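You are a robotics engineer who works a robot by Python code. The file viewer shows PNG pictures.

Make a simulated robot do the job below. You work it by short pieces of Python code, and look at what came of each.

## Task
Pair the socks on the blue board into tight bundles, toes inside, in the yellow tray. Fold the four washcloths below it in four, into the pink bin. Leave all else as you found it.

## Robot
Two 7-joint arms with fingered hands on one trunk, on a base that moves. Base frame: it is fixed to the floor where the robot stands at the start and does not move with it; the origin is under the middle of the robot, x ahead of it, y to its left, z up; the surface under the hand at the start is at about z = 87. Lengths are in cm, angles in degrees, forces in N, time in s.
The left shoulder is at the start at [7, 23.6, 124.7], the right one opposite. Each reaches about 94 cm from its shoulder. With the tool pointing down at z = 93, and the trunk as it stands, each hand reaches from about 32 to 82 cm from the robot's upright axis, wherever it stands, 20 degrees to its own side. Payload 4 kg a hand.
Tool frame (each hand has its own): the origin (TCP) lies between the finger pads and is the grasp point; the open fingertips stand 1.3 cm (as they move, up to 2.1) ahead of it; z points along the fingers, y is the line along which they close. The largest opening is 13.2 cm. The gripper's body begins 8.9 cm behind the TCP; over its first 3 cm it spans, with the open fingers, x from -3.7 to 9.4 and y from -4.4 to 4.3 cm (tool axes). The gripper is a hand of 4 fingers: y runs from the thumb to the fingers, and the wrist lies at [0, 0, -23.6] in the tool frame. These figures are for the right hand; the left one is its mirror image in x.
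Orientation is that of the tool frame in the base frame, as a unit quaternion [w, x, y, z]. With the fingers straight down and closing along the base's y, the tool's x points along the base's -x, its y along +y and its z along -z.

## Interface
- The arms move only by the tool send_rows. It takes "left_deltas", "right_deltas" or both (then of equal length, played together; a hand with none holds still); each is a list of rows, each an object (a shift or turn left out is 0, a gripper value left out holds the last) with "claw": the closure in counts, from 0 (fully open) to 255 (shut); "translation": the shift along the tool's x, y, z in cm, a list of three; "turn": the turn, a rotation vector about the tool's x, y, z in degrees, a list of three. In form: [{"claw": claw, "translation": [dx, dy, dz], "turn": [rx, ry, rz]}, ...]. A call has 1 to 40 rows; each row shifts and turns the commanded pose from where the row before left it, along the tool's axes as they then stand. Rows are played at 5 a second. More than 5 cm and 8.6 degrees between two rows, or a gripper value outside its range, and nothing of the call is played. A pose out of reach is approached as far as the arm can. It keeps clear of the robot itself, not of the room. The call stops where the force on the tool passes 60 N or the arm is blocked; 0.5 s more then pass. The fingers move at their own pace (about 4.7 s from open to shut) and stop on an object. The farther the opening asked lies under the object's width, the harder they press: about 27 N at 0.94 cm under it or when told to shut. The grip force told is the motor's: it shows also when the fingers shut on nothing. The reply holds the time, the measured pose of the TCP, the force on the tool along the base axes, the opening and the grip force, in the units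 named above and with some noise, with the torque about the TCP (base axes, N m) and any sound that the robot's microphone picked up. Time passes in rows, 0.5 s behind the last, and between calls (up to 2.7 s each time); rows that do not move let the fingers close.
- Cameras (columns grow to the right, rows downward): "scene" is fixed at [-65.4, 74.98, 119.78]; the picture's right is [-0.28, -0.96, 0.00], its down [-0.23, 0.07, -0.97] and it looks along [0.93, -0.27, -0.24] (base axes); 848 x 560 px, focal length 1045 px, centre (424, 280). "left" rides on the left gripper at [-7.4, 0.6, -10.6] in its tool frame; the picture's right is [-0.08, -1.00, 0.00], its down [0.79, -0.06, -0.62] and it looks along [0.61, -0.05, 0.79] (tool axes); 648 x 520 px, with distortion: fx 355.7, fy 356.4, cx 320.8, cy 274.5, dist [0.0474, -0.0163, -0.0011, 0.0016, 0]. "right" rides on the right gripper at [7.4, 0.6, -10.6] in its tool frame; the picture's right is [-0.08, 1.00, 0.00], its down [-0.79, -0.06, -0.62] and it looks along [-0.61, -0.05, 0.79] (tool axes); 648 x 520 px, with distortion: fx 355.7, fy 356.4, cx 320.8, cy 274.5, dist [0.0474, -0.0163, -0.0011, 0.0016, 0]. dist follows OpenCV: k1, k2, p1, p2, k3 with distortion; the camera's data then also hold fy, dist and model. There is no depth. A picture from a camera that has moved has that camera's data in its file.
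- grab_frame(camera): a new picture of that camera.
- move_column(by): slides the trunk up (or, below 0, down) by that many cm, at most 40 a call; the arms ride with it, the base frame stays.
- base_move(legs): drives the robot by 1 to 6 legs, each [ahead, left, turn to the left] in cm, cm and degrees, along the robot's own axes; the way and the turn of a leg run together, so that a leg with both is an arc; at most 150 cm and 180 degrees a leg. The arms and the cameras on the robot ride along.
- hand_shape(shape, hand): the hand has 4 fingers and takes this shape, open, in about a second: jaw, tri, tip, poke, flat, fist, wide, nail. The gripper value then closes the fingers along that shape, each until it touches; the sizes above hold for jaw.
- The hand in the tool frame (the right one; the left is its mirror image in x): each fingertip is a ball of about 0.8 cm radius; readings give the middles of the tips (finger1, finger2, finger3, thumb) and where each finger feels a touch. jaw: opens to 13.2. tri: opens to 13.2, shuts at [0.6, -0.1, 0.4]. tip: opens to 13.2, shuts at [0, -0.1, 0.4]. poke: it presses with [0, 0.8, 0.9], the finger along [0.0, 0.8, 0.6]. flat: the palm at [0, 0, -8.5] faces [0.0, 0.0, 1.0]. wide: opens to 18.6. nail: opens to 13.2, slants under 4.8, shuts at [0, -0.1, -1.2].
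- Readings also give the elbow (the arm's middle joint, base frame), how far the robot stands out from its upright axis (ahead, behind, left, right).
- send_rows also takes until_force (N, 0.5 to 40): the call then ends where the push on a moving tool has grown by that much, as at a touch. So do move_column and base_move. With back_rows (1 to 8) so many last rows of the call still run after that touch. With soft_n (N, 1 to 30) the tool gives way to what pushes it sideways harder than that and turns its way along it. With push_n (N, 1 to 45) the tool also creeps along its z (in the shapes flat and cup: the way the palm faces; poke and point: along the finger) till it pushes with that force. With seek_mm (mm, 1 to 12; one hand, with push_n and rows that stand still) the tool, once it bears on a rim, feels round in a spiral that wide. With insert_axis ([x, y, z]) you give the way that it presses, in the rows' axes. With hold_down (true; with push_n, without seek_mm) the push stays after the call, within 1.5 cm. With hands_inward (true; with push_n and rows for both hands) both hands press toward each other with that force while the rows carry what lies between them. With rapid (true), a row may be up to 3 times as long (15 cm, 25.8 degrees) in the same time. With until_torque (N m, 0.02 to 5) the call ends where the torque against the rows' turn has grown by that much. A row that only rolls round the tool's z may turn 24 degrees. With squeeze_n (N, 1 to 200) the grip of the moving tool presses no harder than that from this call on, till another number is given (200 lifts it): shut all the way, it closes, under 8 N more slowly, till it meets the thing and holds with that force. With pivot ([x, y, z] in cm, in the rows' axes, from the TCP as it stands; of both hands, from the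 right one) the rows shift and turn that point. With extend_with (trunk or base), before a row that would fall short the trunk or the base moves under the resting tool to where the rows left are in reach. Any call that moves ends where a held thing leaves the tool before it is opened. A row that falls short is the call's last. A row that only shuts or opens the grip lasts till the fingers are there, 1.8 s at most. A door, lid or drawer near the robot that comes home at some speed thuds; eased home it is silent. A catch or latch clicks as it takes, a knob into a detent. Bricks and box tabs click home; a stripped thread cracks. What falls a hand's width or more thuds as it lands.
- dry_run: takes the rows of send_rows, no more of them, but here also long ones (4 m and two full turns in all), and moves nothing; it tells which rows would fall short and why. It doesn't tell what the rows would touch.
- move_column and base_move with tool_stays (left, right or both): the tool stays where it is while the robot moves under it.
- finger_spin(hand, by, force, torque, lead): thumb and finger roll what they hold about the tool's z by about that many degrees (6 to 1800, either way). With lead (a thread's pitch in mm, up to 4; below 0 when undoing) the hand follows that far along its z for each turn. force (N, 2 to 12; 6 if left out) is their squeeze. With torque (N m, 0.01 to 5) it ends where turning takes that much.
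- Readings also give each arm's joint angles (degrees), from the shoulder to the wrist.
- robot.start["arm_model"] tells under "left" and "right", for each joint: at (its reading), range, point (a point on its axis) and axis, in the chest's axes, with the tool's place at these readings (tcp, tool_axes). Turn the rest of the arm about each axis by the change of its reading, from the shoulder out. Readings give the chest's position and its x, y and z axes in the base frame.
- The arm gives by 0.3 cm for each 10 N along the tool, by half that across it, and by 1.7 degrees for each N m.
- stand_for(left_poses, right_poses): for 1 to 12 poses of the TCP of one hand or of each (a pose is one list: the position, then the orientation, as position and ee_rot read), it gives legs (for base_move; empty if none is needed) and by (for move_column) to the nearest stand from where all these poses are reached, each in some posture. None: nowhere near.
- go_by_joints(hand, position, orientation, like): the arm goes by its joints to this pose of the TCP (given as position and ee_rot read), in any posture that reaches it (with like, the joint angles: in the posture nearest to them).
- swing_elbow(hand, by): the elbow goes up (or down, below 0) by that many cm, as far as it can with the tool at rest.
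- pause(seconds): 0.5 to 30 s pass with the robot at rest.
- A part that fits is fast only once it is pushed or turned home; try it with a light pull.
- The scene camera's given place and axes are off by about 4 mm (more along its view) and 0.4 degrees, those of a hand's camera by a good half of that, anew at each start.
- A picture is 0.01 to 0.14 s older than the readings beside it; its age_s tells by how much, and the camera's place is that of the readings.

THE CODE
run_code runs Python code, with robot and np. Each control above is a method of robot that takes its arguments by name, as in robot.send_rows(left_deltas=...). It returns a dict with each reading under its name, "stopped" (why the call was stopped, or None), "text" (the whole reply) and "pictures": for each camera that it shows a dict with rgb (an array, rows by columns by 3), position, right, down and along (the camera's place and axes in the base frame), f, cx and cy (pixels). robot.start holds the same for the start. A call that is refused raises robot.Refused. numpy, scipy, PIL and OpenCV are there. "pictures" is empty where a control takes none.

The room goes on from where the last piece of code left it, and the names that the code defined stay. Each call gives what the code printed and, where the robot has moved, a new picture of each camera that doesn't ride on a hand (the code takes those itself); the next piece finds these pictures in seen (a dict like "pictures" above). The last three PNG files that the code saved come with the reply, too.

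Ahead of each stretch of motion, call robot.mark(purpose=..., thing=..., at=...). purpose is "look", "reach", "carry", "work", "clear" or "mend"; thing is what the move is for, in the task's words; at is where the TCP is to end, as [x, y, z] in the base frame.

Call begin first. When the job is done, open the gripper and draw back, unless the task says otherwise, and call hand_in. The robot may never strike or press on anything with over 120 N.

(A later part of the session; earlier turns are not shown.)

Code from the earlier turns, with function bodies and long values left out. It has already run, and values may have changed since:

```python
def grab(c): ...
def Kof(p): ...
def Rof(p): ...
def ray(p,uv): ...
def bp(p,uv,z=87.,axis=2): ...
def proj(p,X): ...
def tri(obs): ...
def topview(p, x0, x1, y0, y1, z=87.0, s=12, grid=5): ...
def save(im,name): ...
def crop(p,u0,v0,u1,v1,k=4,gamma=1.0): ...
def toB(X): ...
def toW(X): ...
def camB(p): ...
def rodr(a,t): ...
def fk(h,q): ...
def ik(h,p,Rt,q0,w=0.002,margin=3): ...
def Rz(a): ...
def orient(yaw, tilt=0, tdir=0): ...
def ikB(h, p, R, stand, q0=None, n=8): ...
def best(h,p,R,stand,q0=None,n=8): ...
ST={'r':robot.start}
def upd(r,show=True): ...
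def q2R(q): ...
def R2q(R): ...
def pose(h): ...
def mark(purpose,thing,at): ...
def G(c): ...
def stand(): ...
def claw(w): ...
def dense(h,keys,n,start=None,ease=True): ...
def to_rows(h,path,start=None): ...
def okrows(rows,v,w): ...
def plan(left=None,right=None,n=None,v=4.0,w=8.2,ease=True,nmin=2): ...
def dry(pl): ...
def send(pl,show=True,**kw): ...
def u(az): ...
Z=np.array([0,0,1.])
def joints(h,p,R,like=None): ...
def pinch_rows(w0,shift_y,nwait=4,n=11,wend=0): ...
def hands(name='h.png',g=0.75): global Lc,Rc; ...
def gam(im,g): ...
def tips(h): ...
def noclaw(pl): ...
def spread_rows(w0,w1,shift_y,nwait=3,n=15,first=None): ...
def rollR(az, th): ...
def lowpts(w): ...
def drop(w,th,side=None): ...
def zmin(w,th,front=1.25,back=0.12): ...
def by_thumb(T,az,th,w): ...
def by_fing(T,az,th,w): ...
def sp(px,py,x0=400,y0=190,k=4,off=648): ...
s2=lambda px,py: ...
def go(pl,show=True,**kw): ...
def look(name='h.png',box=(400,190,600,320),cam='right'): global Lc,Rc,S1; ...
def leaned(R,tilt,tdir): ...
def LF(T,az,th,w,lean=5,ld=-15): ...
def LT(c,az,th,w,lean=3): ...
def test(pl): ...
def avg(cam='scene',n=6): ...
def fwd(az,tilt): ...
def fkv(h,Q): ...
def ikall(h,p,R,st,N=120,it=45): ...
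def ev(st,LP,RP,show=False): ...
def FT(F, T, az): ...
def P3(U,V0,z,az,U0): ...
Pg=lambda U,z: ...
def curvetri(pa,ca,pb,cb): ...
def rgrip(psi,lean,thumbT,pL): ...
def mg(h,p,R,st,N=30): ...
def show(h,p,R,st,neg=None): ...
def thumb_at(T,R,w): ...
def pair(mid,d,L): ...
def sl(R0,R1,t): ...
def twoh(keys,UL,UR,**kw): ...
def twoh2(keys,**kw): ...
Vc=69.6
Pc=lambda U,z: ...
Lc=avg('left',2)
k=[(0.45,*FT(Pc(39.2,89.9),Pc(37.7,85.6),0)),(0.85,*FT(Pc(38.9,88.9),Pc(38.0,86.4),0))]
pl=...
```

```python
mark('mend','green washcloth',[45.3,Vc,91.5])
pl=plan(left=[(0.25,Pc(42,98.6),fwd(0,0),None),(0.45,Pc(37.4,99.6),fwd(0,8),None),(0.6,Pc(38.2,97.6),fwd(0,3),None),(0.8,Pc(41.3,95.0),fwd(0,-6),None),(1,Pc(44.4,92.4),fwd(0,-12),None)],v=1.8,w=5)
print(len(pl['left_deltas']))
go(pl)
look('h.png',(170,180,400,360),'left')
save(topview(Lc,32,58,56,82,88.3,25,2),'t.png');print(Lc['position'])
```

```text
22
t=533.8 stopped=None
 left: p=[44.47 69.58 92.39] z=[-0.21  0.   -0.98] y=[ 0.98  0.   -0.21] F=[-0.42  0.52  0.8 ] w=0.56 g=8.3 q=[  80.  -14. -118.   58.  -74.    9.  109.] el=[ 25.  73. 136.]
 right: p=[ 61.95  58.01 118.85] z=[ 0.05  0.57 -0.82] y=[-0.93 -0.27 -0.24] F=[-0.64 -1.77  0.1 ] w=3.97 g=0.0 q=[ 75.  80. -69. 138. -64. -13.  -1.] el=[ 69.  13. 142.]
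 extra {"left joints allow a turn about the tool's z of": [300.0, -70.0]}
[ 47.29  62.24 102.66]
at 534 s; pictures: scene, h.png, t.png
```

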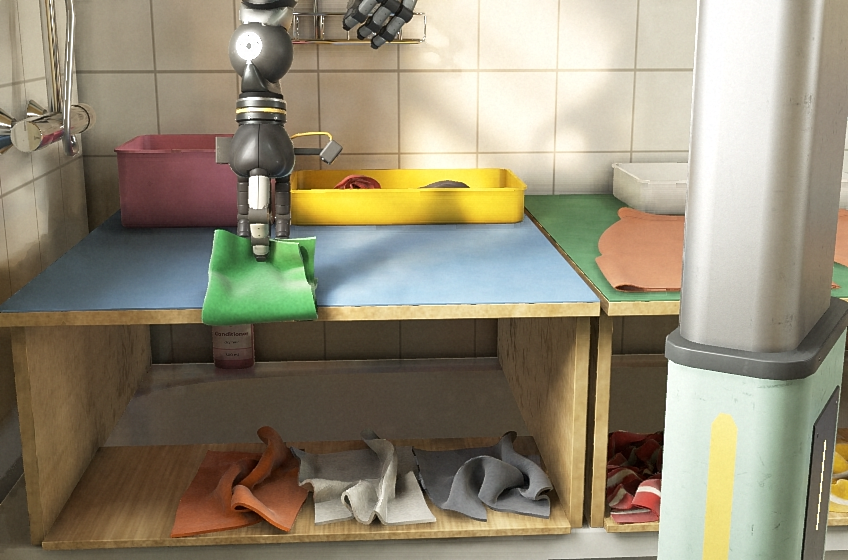

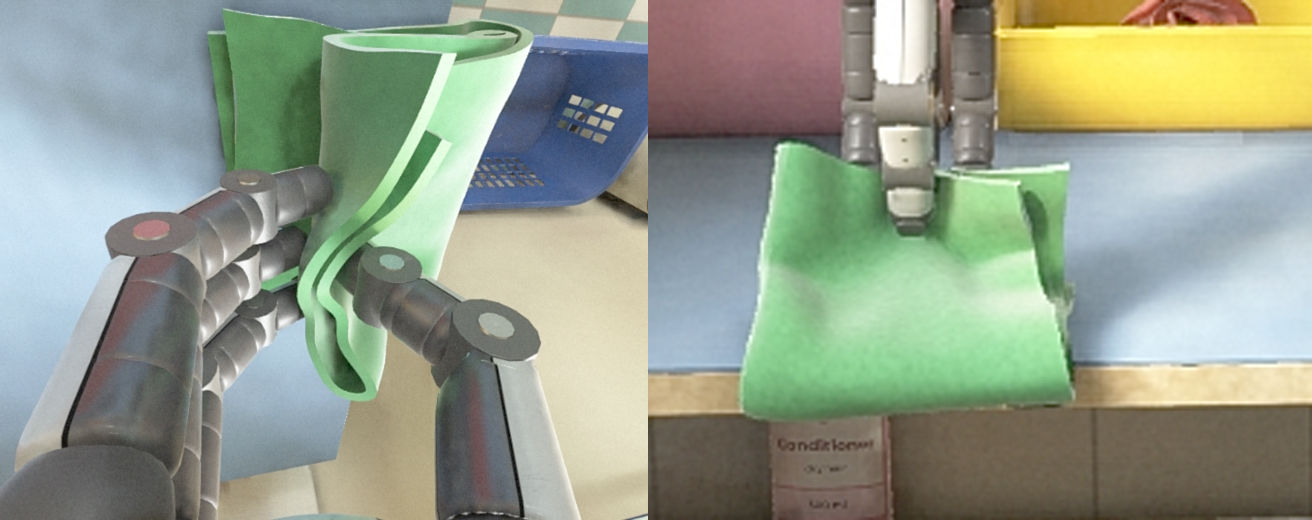

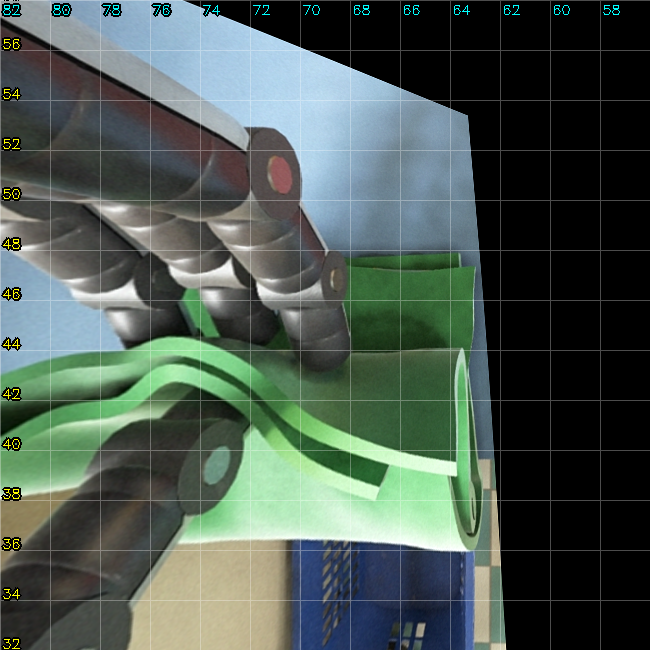

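```python
mark('clear','green washcloth',[44,Vc,97])
k=[(0.2,Pc(45.6,91.2),fwd(0,-12),255)]
for s,Ut,zt,tl,w in [(0.5,45.0,90.8,-4,3.0),(0.72,47.0,90.9,0,3.6)]:
    k.append((s,*thumb_at(Pc(Ut,zt),fwd(0,tl),w)))
k.append((1,Pc(47,97),fwd(0,10),claw(5)))
pl=plan(left=k,v=2,w=5,nmin=17,ease=False)
go(pl,squeeze_n=12)
look('h.png',(170,180,400,360),'left')
save(topview(Lc,32,58,56,82,89.3,25,2),'t.png');print(Lc['position'])
```

```text
t=537.8 stopped=None
 left: p=[46.93 69.59 97.1 ] z=[ 0.17  0.   -0.98] y=[0.98 0.   0.17] F=[-0.28  0.35  1.2 ] w=4.87 g=0.0 q=[  85.    5. -111.   88.  -59.   -9.  118.] el=[ 18.  81. 139.]
 right: p=[ 61.9   58.03 118.87] z=[ 0.05  0.57 -0.82] y=[-0.93 -0.27 -0.25] F=[-0.64 -1.77  0.1 ] w=3.97 g=0.0 q=[ 75.  80. -69. 138. -64. -12.  -1.] el=[ 69.  13. 142.]
 extra {"left joints allow a turn about the tool's z of": [310.0, -70.0]}
[ 45.7   62.22 107.67]
at 538 s; pictures: scene, h.png, t.png
```

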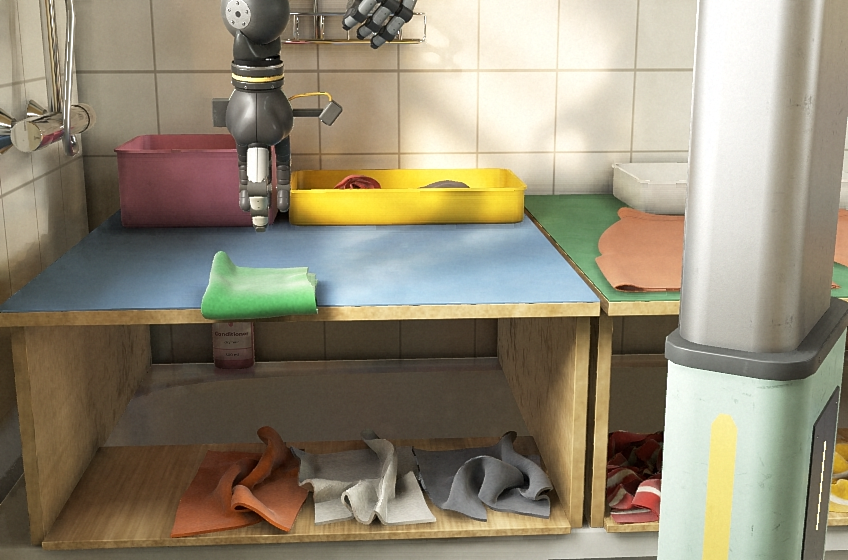

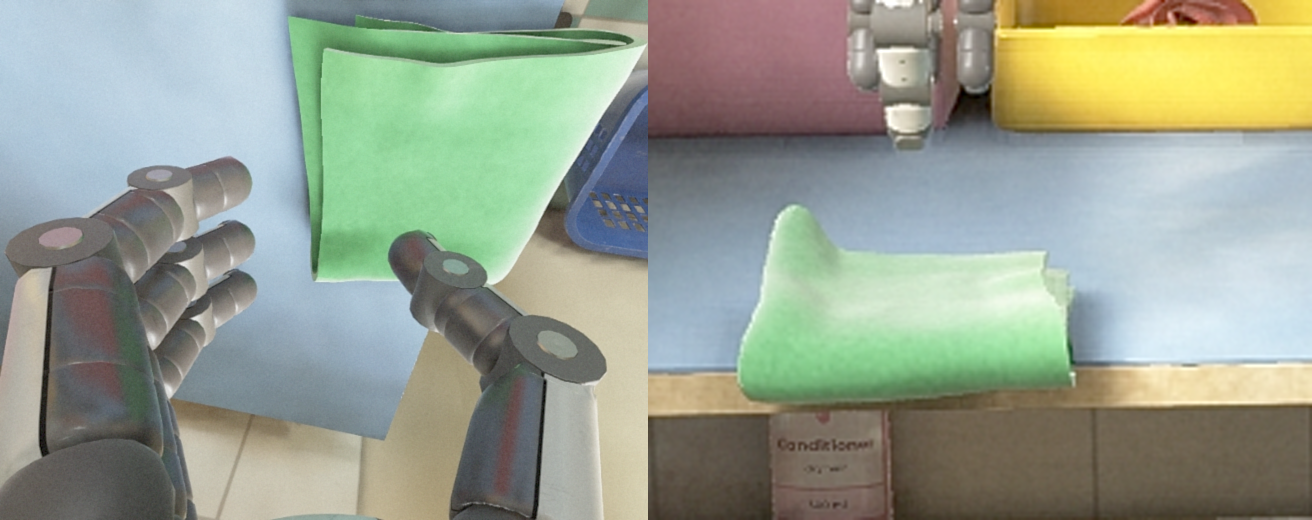

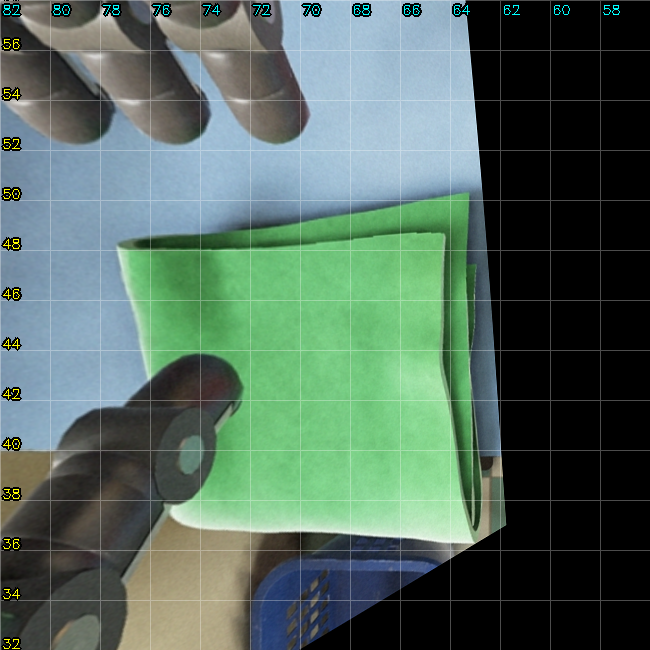

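```python
Vc=69.7
p1,R1,c1=FT(Pc(35.8,91.2),Pc(33.2,84.6),0)
mark('reach','green washcloth',[38,Vc,87.8])
pl=plan(left=[(0.5,Pc(37,95.5),fwd(0,42),None),(0.8,Pc(33.2,90.3),fwd(0,62),c1),(1,p1,R1,c1)],v=2.6,w=7)
go(pl,show=False)
look('h0.png',(170,220,400,360),'left')
print(bp(Lc,(291,477),100.3,1))
```

```text
[ 39.09 100.3   87.01]
at 541 s; pictures: scene, h0.png
```

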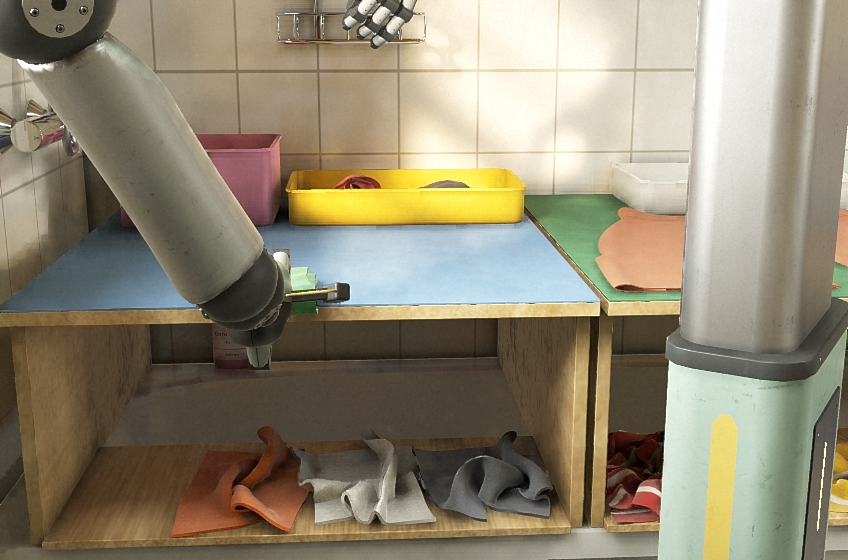

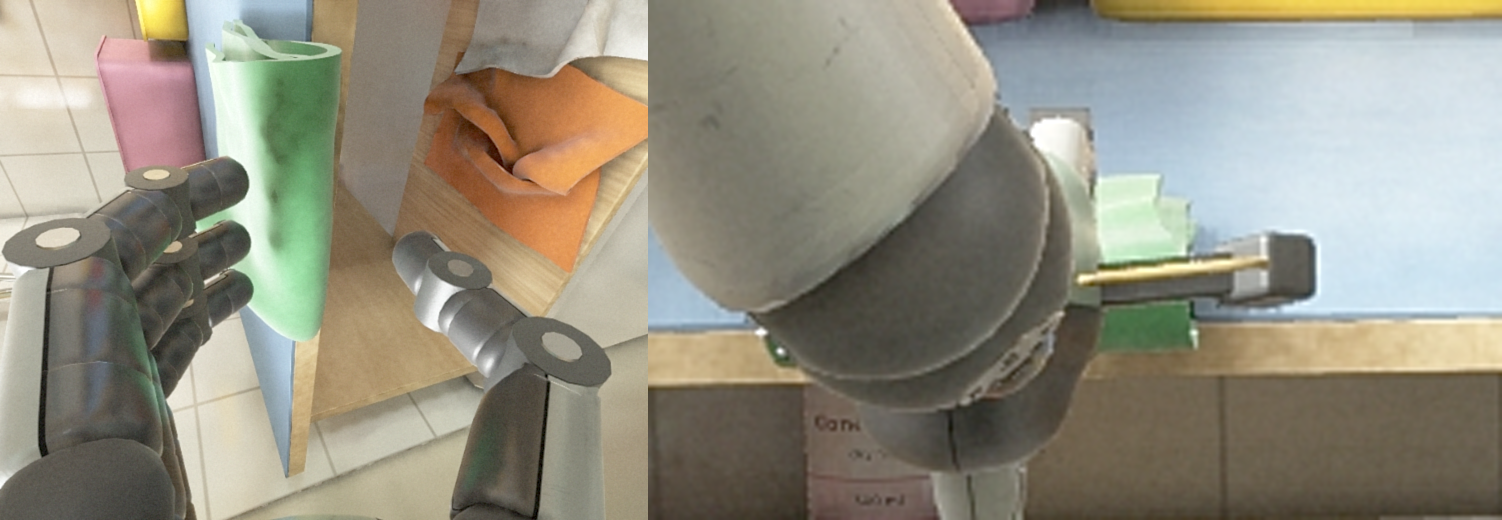

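```python
k=[(0.45,*FT(Pc(39.6,91.0),Pc(37.7,85.0),0)),(0.85,*FT(Pc(39.3,89.7),Pc(37.9,86.3),0))]
k.append((1,k[-1][1]+0.1*Z,k[-1][2],255))
pl=plan(left=k,n=13,ease=False); pl['left_deltas']+=[{}]*3
go(pl,squeeze_n=9)
look('h0.png',(170,220,400,360),'left')
if 0.8<ST['r']['left_gripper_width']<3:
    mark('carry','green washcloth',[94.7,86,95])
    pl=plan(left=[(0.15,Pc(37.6,91),fwd(0,66),None),(0.45,[42,71.5,101.5],fwd(2,45),None),(1,[66,80,113],fwd(5,35),None)],v=3,w=6)
    go(pl)
    look('h.png',(80,0,400,260),'left')
```

```text
t=544.5 stopped=None
 left: p=[38.11 69.78 88.31] z=[ 0.94 -0.   -0.33] y=[0.33 0.   0.94] F=[ 0.38 -0.33  4.6 ] w=1.46 g=9.5 q=[  43.   38. -120.   91.   40.   -1.   52.] el=[ -7.  79. 121.]
 right: p=[ 61.9   58.02 118.87] z=[ 0.05  0.57 -0.82] y=[-0.93 -0.27 -0.25] F=[-0.5  -1.95  0.2 ] w=3.97 g=0.1 q=[ 75.  80. -69. 137. -64. -12.  -2.] el=[ 69.  13. 142.]
 extra {'left_mean force': [0.72, -0.54, 4.04], 'right_mean force': [-0.84, -1.8, 0.19], "left joints allow a turn about the tool's z of": [230.0, -190.0]}
t=549.4 stopped=None
 left: p=[ 66.01  79.93 112.98] z=[ 0.57  0.05 -0.82] y=[0.82 0.07 0.57] F=[-0.04  0.2   1.1 ] w=0.71 g=8.9 q=[  91.    1. -100.   65.  -47.   -4.  104.] el=[ 20.  80. 143.]
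 right: p=[ 61.9   58.03 118.87] z=[ 0.05  0.57 -0.82] y=[-0.93 -0.27 -0.25] F=[-0.43 -1.83 -0.5 ] w=3.97 g=0.2 q=[ 78.  80. -72. 138. -64. -12.  -1.] el=[ 69.  13. 142.]
 extra {"left joints allow a turn about the tool's z of": [310.0, -140.0]}
at 550 s; pictures: scene, h0.png, h.png
```

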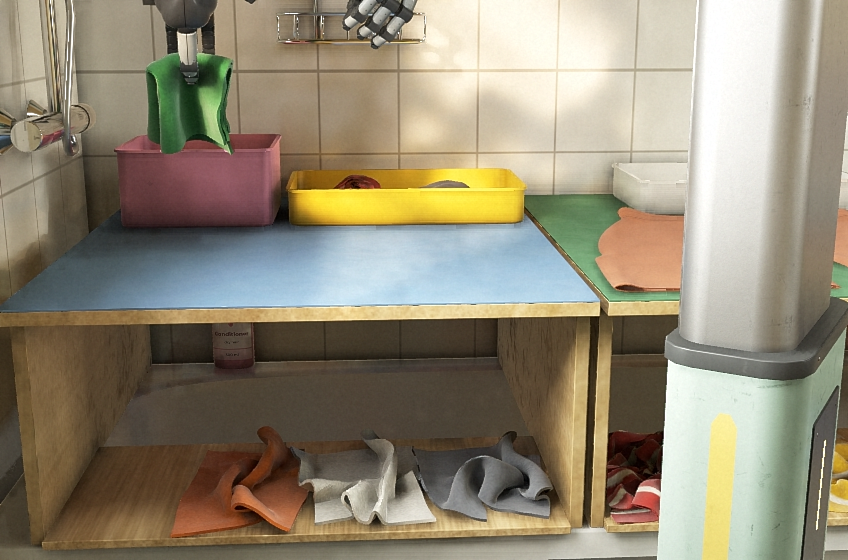

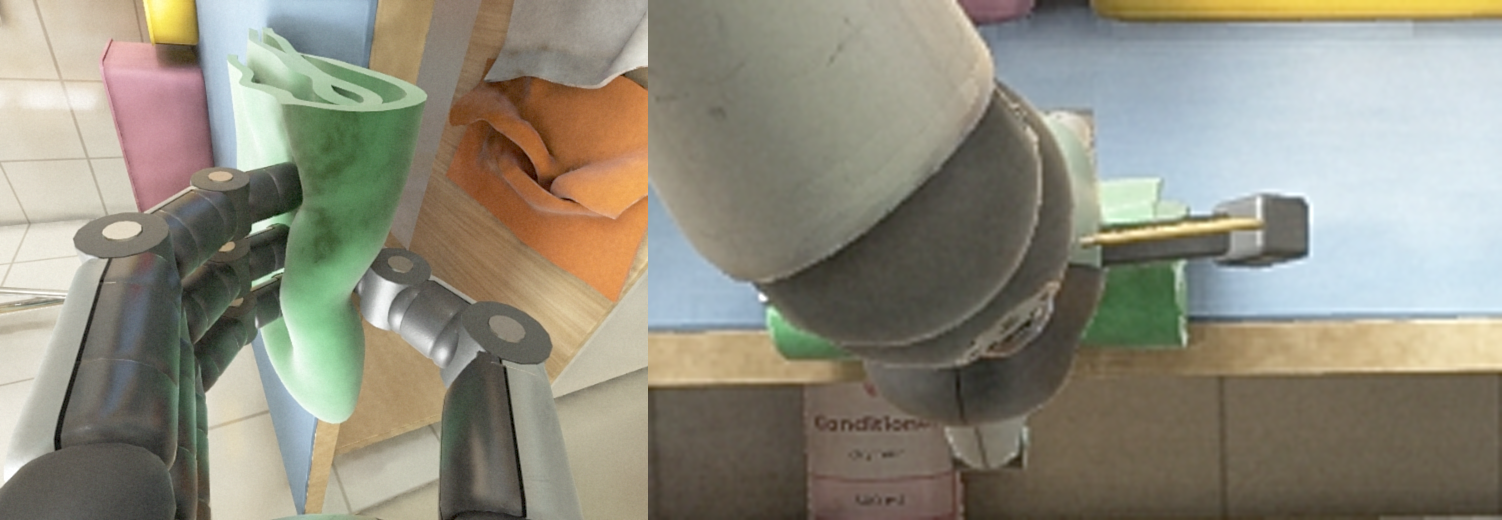

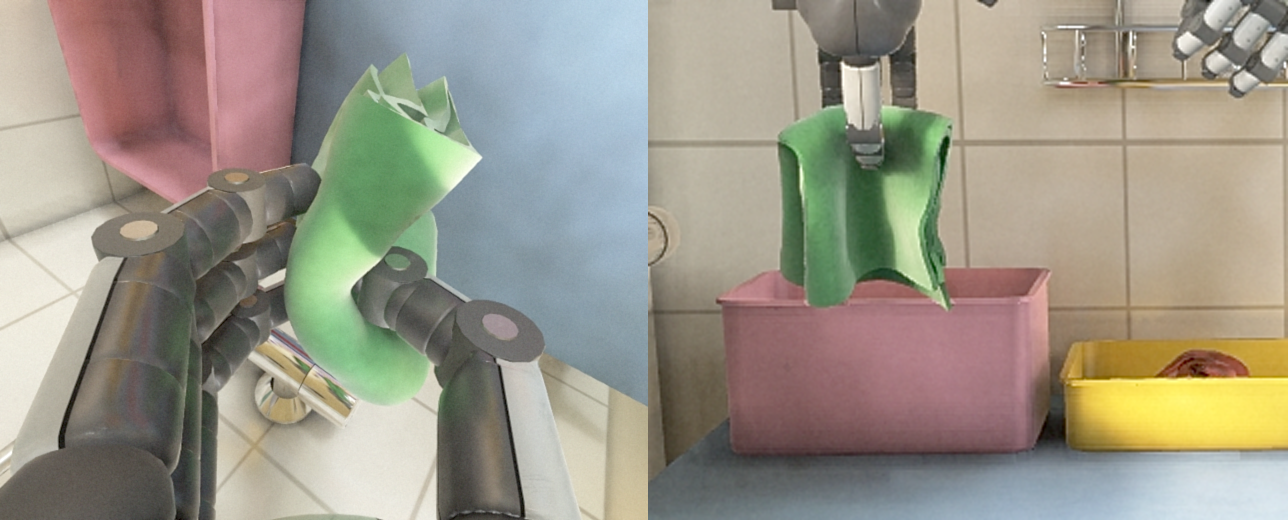

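```python
for st in [(13.2,33,-15,143),(13.2,33,-15,130),(13.2,33,-15,122),(13.2,33,-25,130),(13.2,33,-25,122)]:
    print(st)
    for p,R in [([66,80,113],fwd(5,35)),([92,87,113],fwd(5,40)),([100,87,99],fwd(5,38)),([94.7,87,95],fwd(5,24))]:
        show('left',p,R,st)
save(topview(Lc,80,112,66,102,100,20,2),'t.png'); save(gam(Lc['rgb'],0.7),'l.png')
S1=avg(n=2); save(crop(S1,100,120,300,240,5,0.8),'c.png')
```

```text
(13.2, 33, -15, 143)
l [ 66  80 113] (20, array([ 114,  120, -111,  123,  -63,  -22,  106]), array([ 21,  88, 136]))
l [ 92  87 113] (44, array([  90,   78, -103,   67,  -39,   -2,  100]), array([ 44,  84, 142]))
l [100  87  99] None
l [94.7 87.  95. ] None
(13.2, 33, -15, 130)
l [ 66  80 113] (17, array([138,   8, 101, 126,  62,  -4, 153]), array([ 50,  56, 155]))
l [ 92  87 113] (34, array([-31, 112,  14,  71, -39,  11, 115]), array([ 44,  82, 140]))
l [100  87  99] (36, array([ 55,  32,  40,  39,  -5, -65, -27]), array([ 55,  67, 116]))
l [94.7 87.  95. ] (36, array([ 52,  33,  35,  39,  -2, -76, -26]), array([ 54,  68, 115]))
(13.2, 33, -15, 122)
l [ 66  80 113] (15, array([ 58, 122, -40, 123, -68,   7, 125]), array([ 22,  87, 133]))
l [ 92  87 113] (31, array([-28, 115,  20,  66, -50,  15, 110]), array([ 44,  81, 135]))
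l [100  87  99] (41, array([ 58,  35,  35,  44, -15, -73, -15]), array([ 55,  68, 110]))
l [94.7 87.  95. ] (34, array([ 58,  41,  28,  37, -38, -80,   9]), array([ 54,  71, 111]))
(13.2, 33, -25, 130)
l [ 66  80 113] (16, array([147,  19,  90, 127,  60,   0, 145]), array([ 51,  57, 157]))
l [ 92  87 113] (33, array([  7, 113, -32,  76, -32,  13, 118]), array([ 44,  80, 143]))
l [100  87  99] (45, array([ 44,  39,  54,  48, -12, -70, -24]), array([ 57,  65, 113]))
l [94.7 87.  95. ] (38, array([ 52,  38,  50,  41,  37, -75, -69]), array([ 59,  63, 116]))
(13.2, 33, -25, 122)
l [ 66  80 113] (12, array([144,  12,  79, 124,  71,   9, 154]), array([ 51,  52, 149]))
l [ 92  87 113] (32, array([  9, 115, -22,  72, -46,  17, 112]), array([ 44,  80, 136]))
l [100  87  99] (41, array([ 46,  49,  44,  45, -43, -71,  11]), array([ 56,  69, 109]))
l [94.7 87.  95. ] (31, array([ 60,  42,  39,  40,  53, -82, -80]), array([ 60,  64, 112]))
at 550 s; pictures: t.png, l.png, c.png
```

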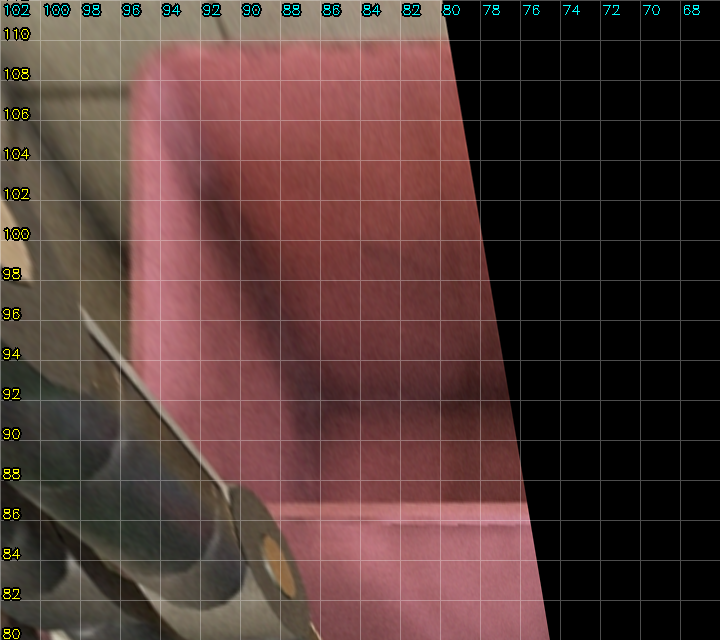

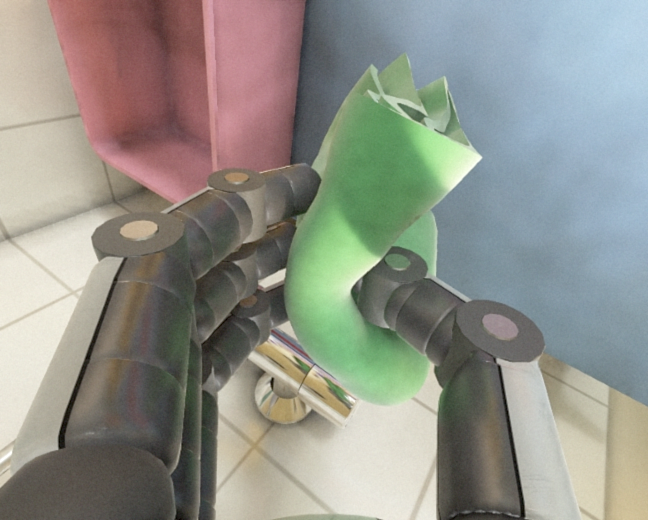

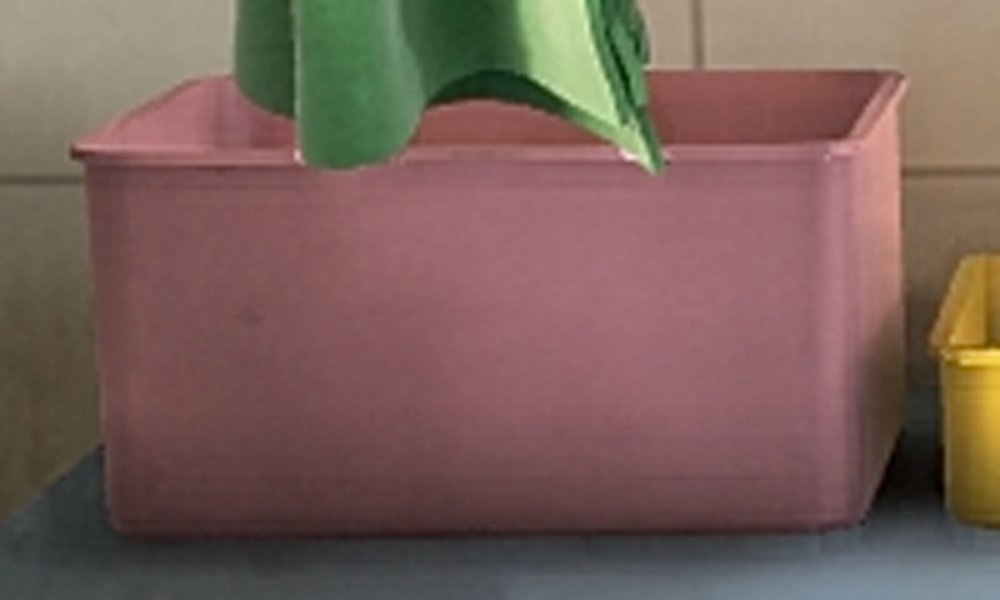

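```python
r=upd(robot.base_move(legs=[[0,0,-75]],tool_stays='left')); print(stand())
if not r['stopped']:
    r=upd(robot.move_column(by=-19,tool_stays='left')); print(stand())
hands('h.png')
```

```text
t=561.1 stopped=None
 left: p=[ 65.69  80.4  112.98] z=[ 0.57  0.05 -0.82] y=[0.82 0.08 0.57] F=[ 0.41 -0.01  0.3 ] w=0.74 g=8.9 q=[  94.  126. -100.  125.  -52.  -18.  107.] el=[ 21.  87. 141.]
 right: p=[ 50.17  -6.97 118.9 ] z=[ 0.56  0.11 -0.82] y=[-0.51  0.82 -0.25] F=[-2.14 -0.05  0.5 ] w=3.97 g=0.0 q=[ 78.  80. -72. 137. -64. -12.  -2.] el=[  9. -26. 142.]
(np.float64(13.061096475968109), np.float64(33.24647739002514), np.float64(-19.700000000000003), 142.87)
t=564.7 stopped=None
 left: p=[ 65.69  80.37 113.03] z=[ 0.57  0.05 -0.82] y=[0.82 0.08 0.57] F=[0.51 0.01 0.3 ] w=0.74 g=9.2 q=[ 88. 120. -58. 124. -84.   1. 120.] el=[ 24.  88. 126.]
 right: p=[50.18 -6.97 99.92] z=[ 0.56  0.11 -0.82] y=[-0.51  0.82 -0.25] F=[-2.27 -0.38 -0.1 ] w=3.97 g=0.0 q=[ 76.  80. -71. 137. -64. -12.  -2.] el=[  9. -26. 123.]
(np.float64(13.059000290339071), np.float64(33.25625522239273), np.float64(-19.700000000000003), 124.15)
at 565 s; pictures: scene, h.png
```

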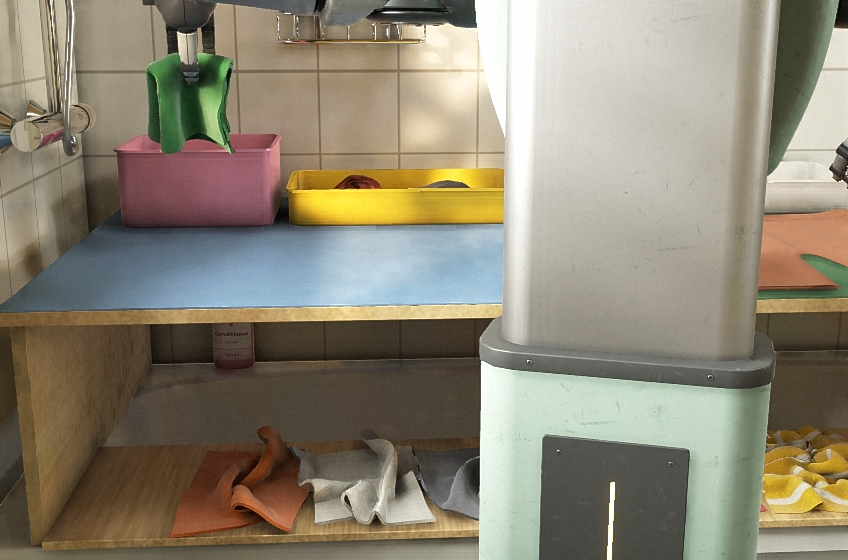

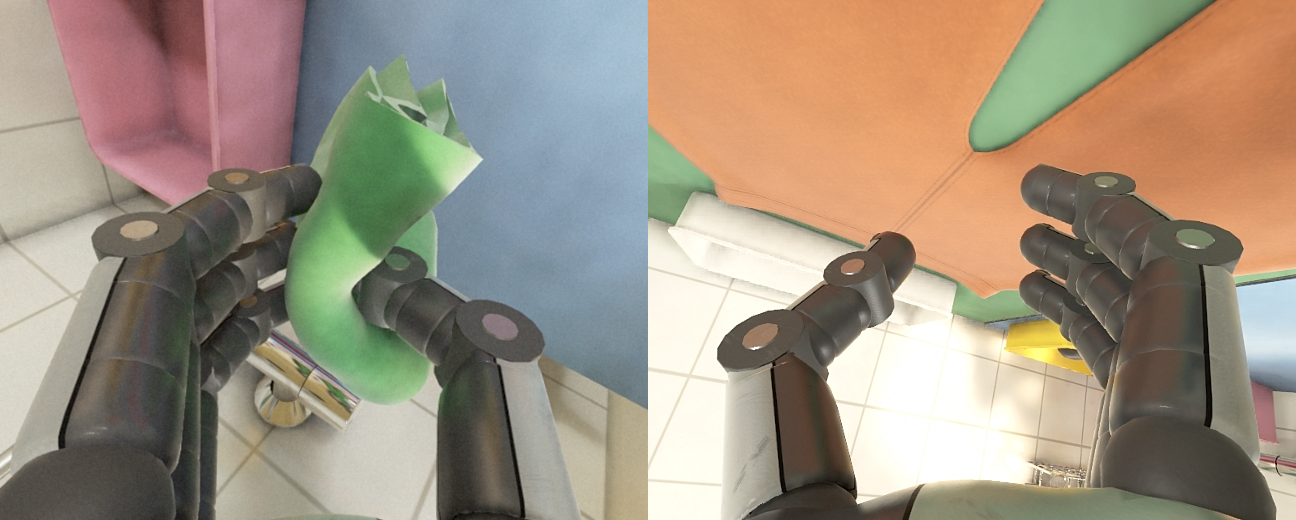

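```python
pl=plan(left=[(0.5,[89,84.5,113],fwd(4,42),None),(0.78,[100,85.5,108],fwd(3,47),None),(1,[103.3,85.5,100.3],fwd(2,47),None)],v=3,w=6)
print(len(pl['left_deltas']))
go(pl)
look('h.png',(80,20,400,260),'left')
```

```text
21
t=570.2 stopped=None
 left: p=[103.23  85.53 100.49] z=[ 0.73  0.03 -0.68] y=[0.68 0.02 0.73] F=[0.03 0.31 0.2 ] w=0.74 g=9.2 q=[ 64.  64. -36.  37. -51. -15.  61.] el=[ 53.  76. 119.]
 right: p=[50.17 -6.94 99.91] z=[ 0.56  0.11 -0.82] y=[-0.51  0.82 -0.25] F=[-2.3   0.22 -0.3 ] w=3.97 g=0.0 q=[ 77.  80. -70. 137. -64. -12.  -2.] el=[  9. -26. 123.]
 extra {"left joints allow a turn about the tool's z of": [280.0, -350.0]}
at 571 s; pictures: scene, h.png
```

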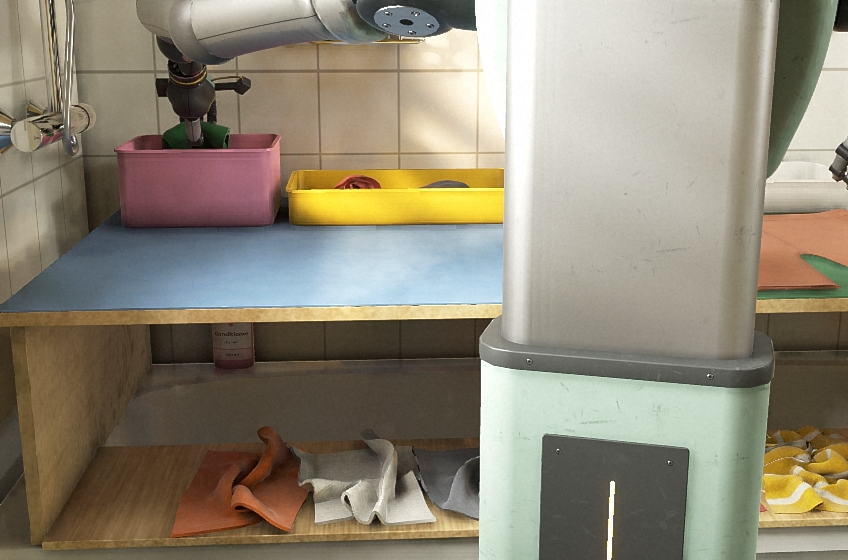

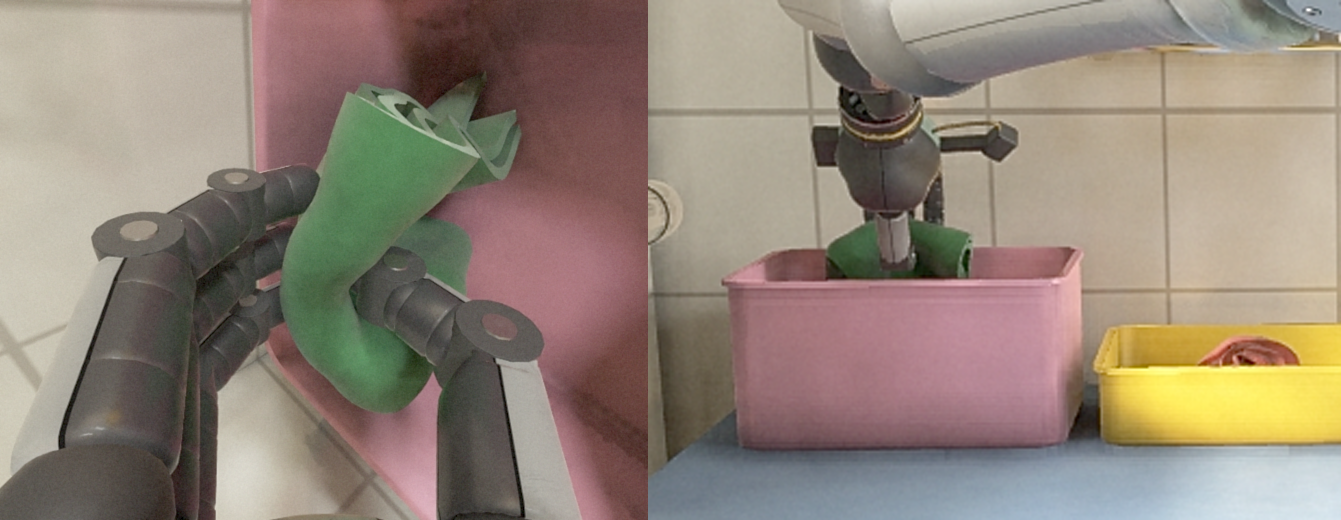

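```python
Vb=85.5
pl=plan(left=[(0.25,[102.3,Vb,98.3],fwd(1,45),None),(0.6,[99.2,Vb,96.2],fwd(0,38),None),(1,[95.8,Vb,93.3],fwd(0,24),None)],v=1.3,w=4)
print(len(pl['left_deltas']))
go(pl)
look('h.png',(80,20,400,260),'left')
save(gam(topview(Lc,84,112,70,98,89.3,25,2),0.7),'t.png');print(Lc['position'])
```

```text
12
t=573.7 stopped=None
 left: p=[95.83 85.47 93.24] z=[ 0.4   0.   -0.92] y=[0.92 0.   0.4 ] F=[0.45 0.3  0.8 ] w=0.74 g=8.9 q=[ 80.  54. -24.   3. -59. -40.  32.] el=[ 57.  72. 123.]
 right: p=[50.18 -6.93 99.91] z=[ 0.56  0.11 -0.82] y=[-0.51  0.82 -0.25] F=[-2.1   0.27  0.  ] w=3.97 g=0.1 q=[ 77.  80. -70. 138. -64. -12.  -2.] el=[  9. -26. 123.]
 extra {"left joints allow a turn about the tool's z of": [200.0, -140.0]}
[ 92.19  78.07 103.2 ]
at 574 s; pictures: scene, h.png, t.png
```

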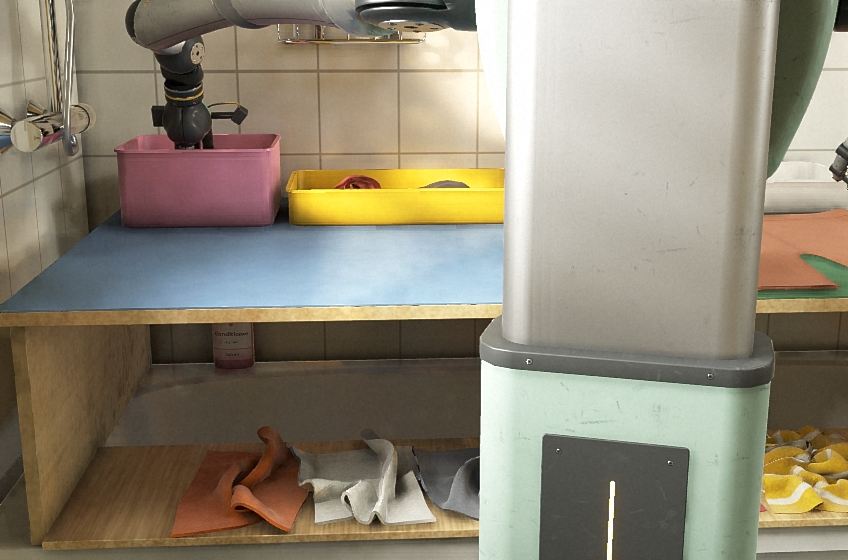

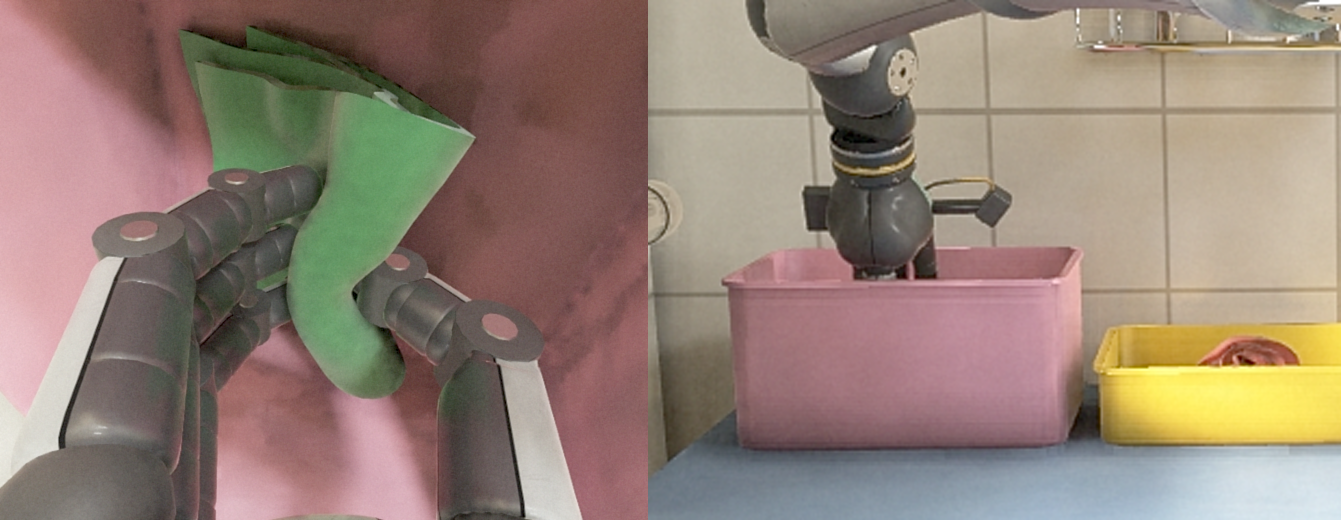

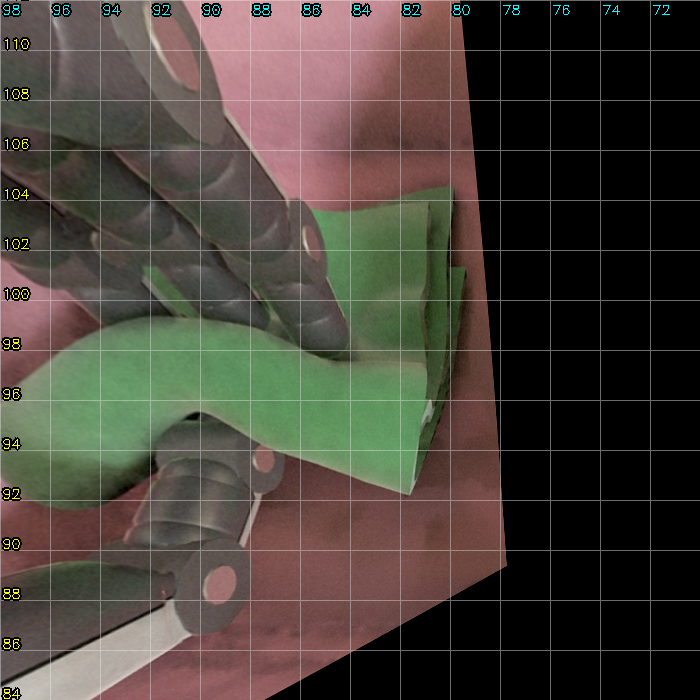

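```python
mark('clear','green washcloth',[89,Vb,107])
pl=plan(left=[(0.35,[95.6,Vb,93.9],fwd(0,25),claw(2.8)),(0.55,[94.7,Vb,96.3],fwd(0,27),claw(3.2)),(0.75,[93.1,Vb,100],fwd(0,30),None),(1,[91,Vb-0.5,107],fwd(0,32),claw(4))],v=2,w=4,nmin=16,ease=False)
go(pl,squeeze_n=12)
look('h.png',(80,20,400,260),'left')
save(gam(topview(Lc,84,112,70,98,89.3,25,2),0.7),'t.png');print(Lc['position'])
```

```text
t=577.7 stopped=None
 left: p=[ 90.99  85.03 106.96] z=[ 0.53 -0.   -0.85] y=[0.85 0.   0.53] F=[0.27 0.16 0.8 ] w=3.97 g=0.1 q=[ 65.  74. -27.  55. -84. -24.  78.] el=[ 49.  81. 122.]
 right: p=[50.21 -6.93 99.89] z=[ 0.56  0.11 -0.82] y=[-0.51  0.82 -0.25] F=[-2.23 -0.58  0.1 ] w=3.97 g=0.1 q=[ 77.  80. -70. 137. -64. -12.  -2.] el=[  9. -26. 123.]
 extra {"left joints allow a turn about the tool's z of": [250.0, -90.0]}
[ 85.89  77.7  116.3 ]
at 578 s; pictures: scene, h.png, t.png
```

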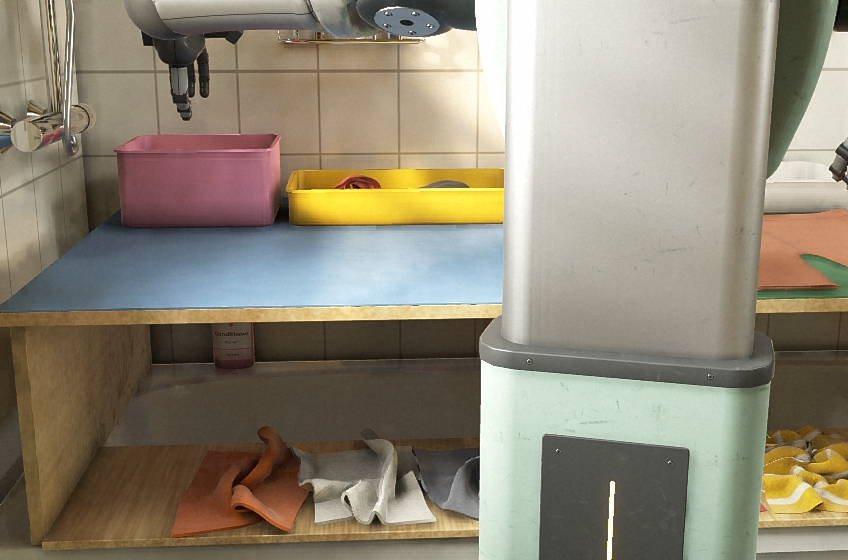

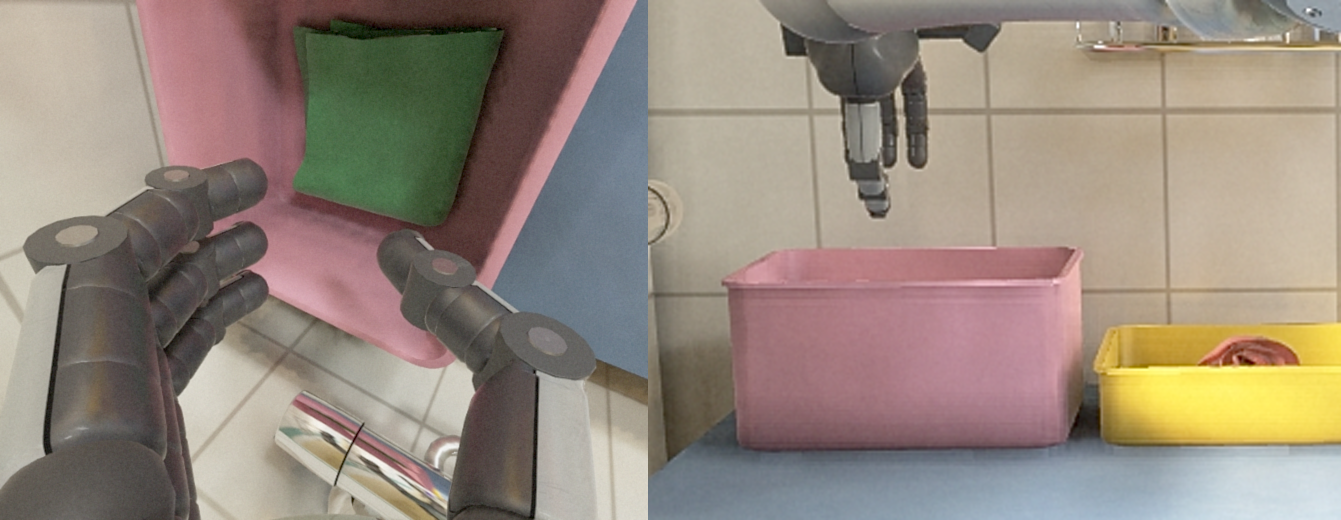

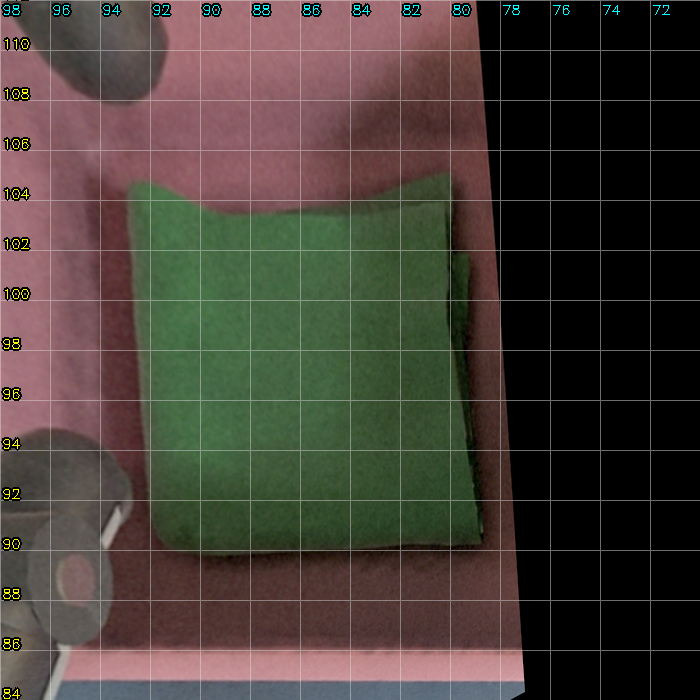

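```python
mark('reach','orange washcloth',[44,79,57])
go(plan(left=[(1,[65,83,106],fwd(5,38),claw(5.5))],v=4,w=6),show=False)
r=upd(robot.base_move(legs=[[0,0,74.6]],tool_stays='left')); print(stand())
S1=avg(n=3); save(crop(S1,150,410,450,550,4,0.65),'c.png')
for nm,uv in [('orange FL',(170,533)),('orange FR',(291,529))]: print(nm,bp(S1,uv,56.9))
```

```text
t=590.9 stopped=None
 left: p=[ 65.52  82.49 105.83] z=[ 0.62  0.05 -0.78] y=[0.78 0.06 0.62] F=[-0.24  0.15  1.1 ] w=5.46 g=0.0 q=[ 82.   2. -59.  62. -72. -24.  85.] el=[ 19.  80. 121.]
 right: p=[62.14 57.57 99.87] z=[ 0.05  0.57 -0.82] y=[-0.93 -0.27 -0.24] F=[-0.33 -1.81 -0.1 ] w=3.97 g=0.1 q=[ 77.  80. -70. 138. -64. -12.  -1.] el=[ 69.  13. 123.]
(np.float64(13.137912943353587), np.float64(33.36521756999139), np.float64(54.6), 123.86)
orange FL [42.9  83.18 56.9 ]
orange FR [42.9  67.97 56.9 ]
at 591 s; pictures: scene, c.png
```

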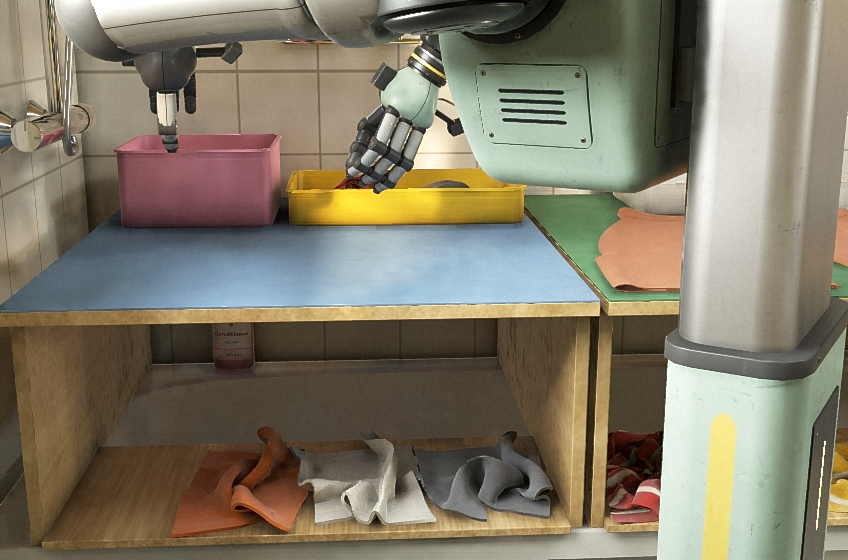

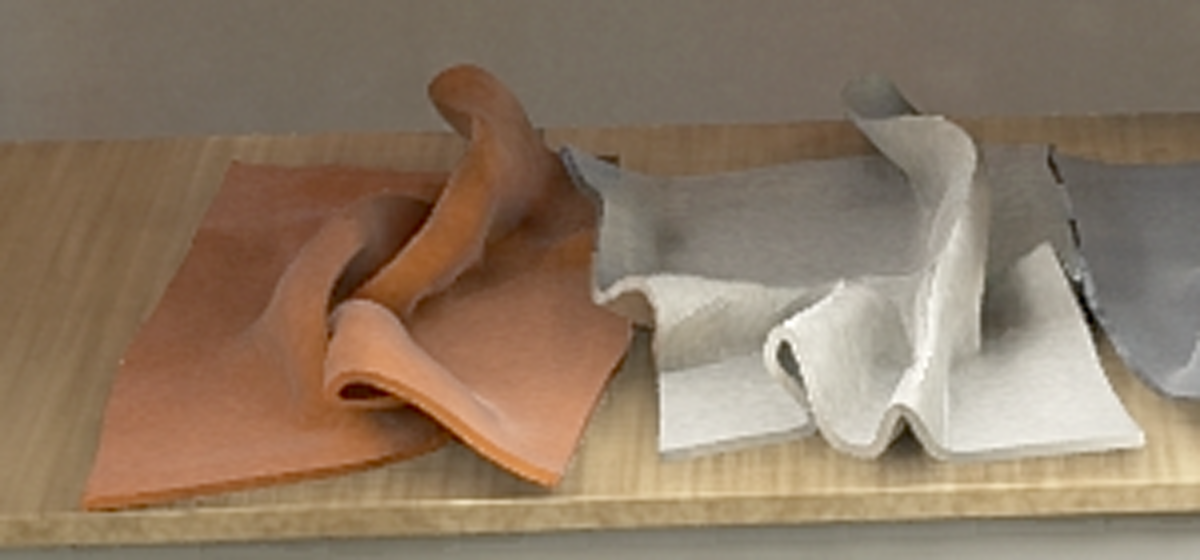

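```python
def to_shelf(V,az=0,via=84):
    return plan(left=[(0.36,[37,via,102],fwd(5,38),None),(0.55,[29.5,via,90],fwd(5,40),None),(0.78,[30.5,(via+2*V)/3,73],fwd(az,42),None),(1,[38,V,63],fwd(az,40),claw(4.6))],v=4,w=6)
pl=to_shelf(79)
print(len(pl['left_deltas']))
go(pl)
Lc=avg('left',2); look('h.png',(100,380,360,560),'left')
save(gam(topview(Lc,38,58,68,90,56.9,30,2),0.65),'t.png')
```

```text
29
t=597.8 stopped=None
 left: p=[37.8  79.12 62.83] z=[ 0.64 -0.   -0.76] y=[0.76 0.   0.64] F=[0.03 0.31 1.4 ] w=4.77 g=0.0 q=[ 37.  39. -83.  86. -16. -14.  51.] el=[ -7.  78. 101.]
 right: p=[62.12 57.58 99.88] z=[ 0.05  0.57 -0.82] y=[-0.93 -0.26 -0.24] F=[-0.6  -1.97 -0.2 ] w=3.97 g=0.1 q=[ 77.  80. -70. 137. -64. -12.  -2.] el=[ 69.  13. 123.]
 extra {"left joints allow a turn about the tool's z of": [260.0, -190.0]}
at 598 s; pictures: scene, h.png, t.png
```

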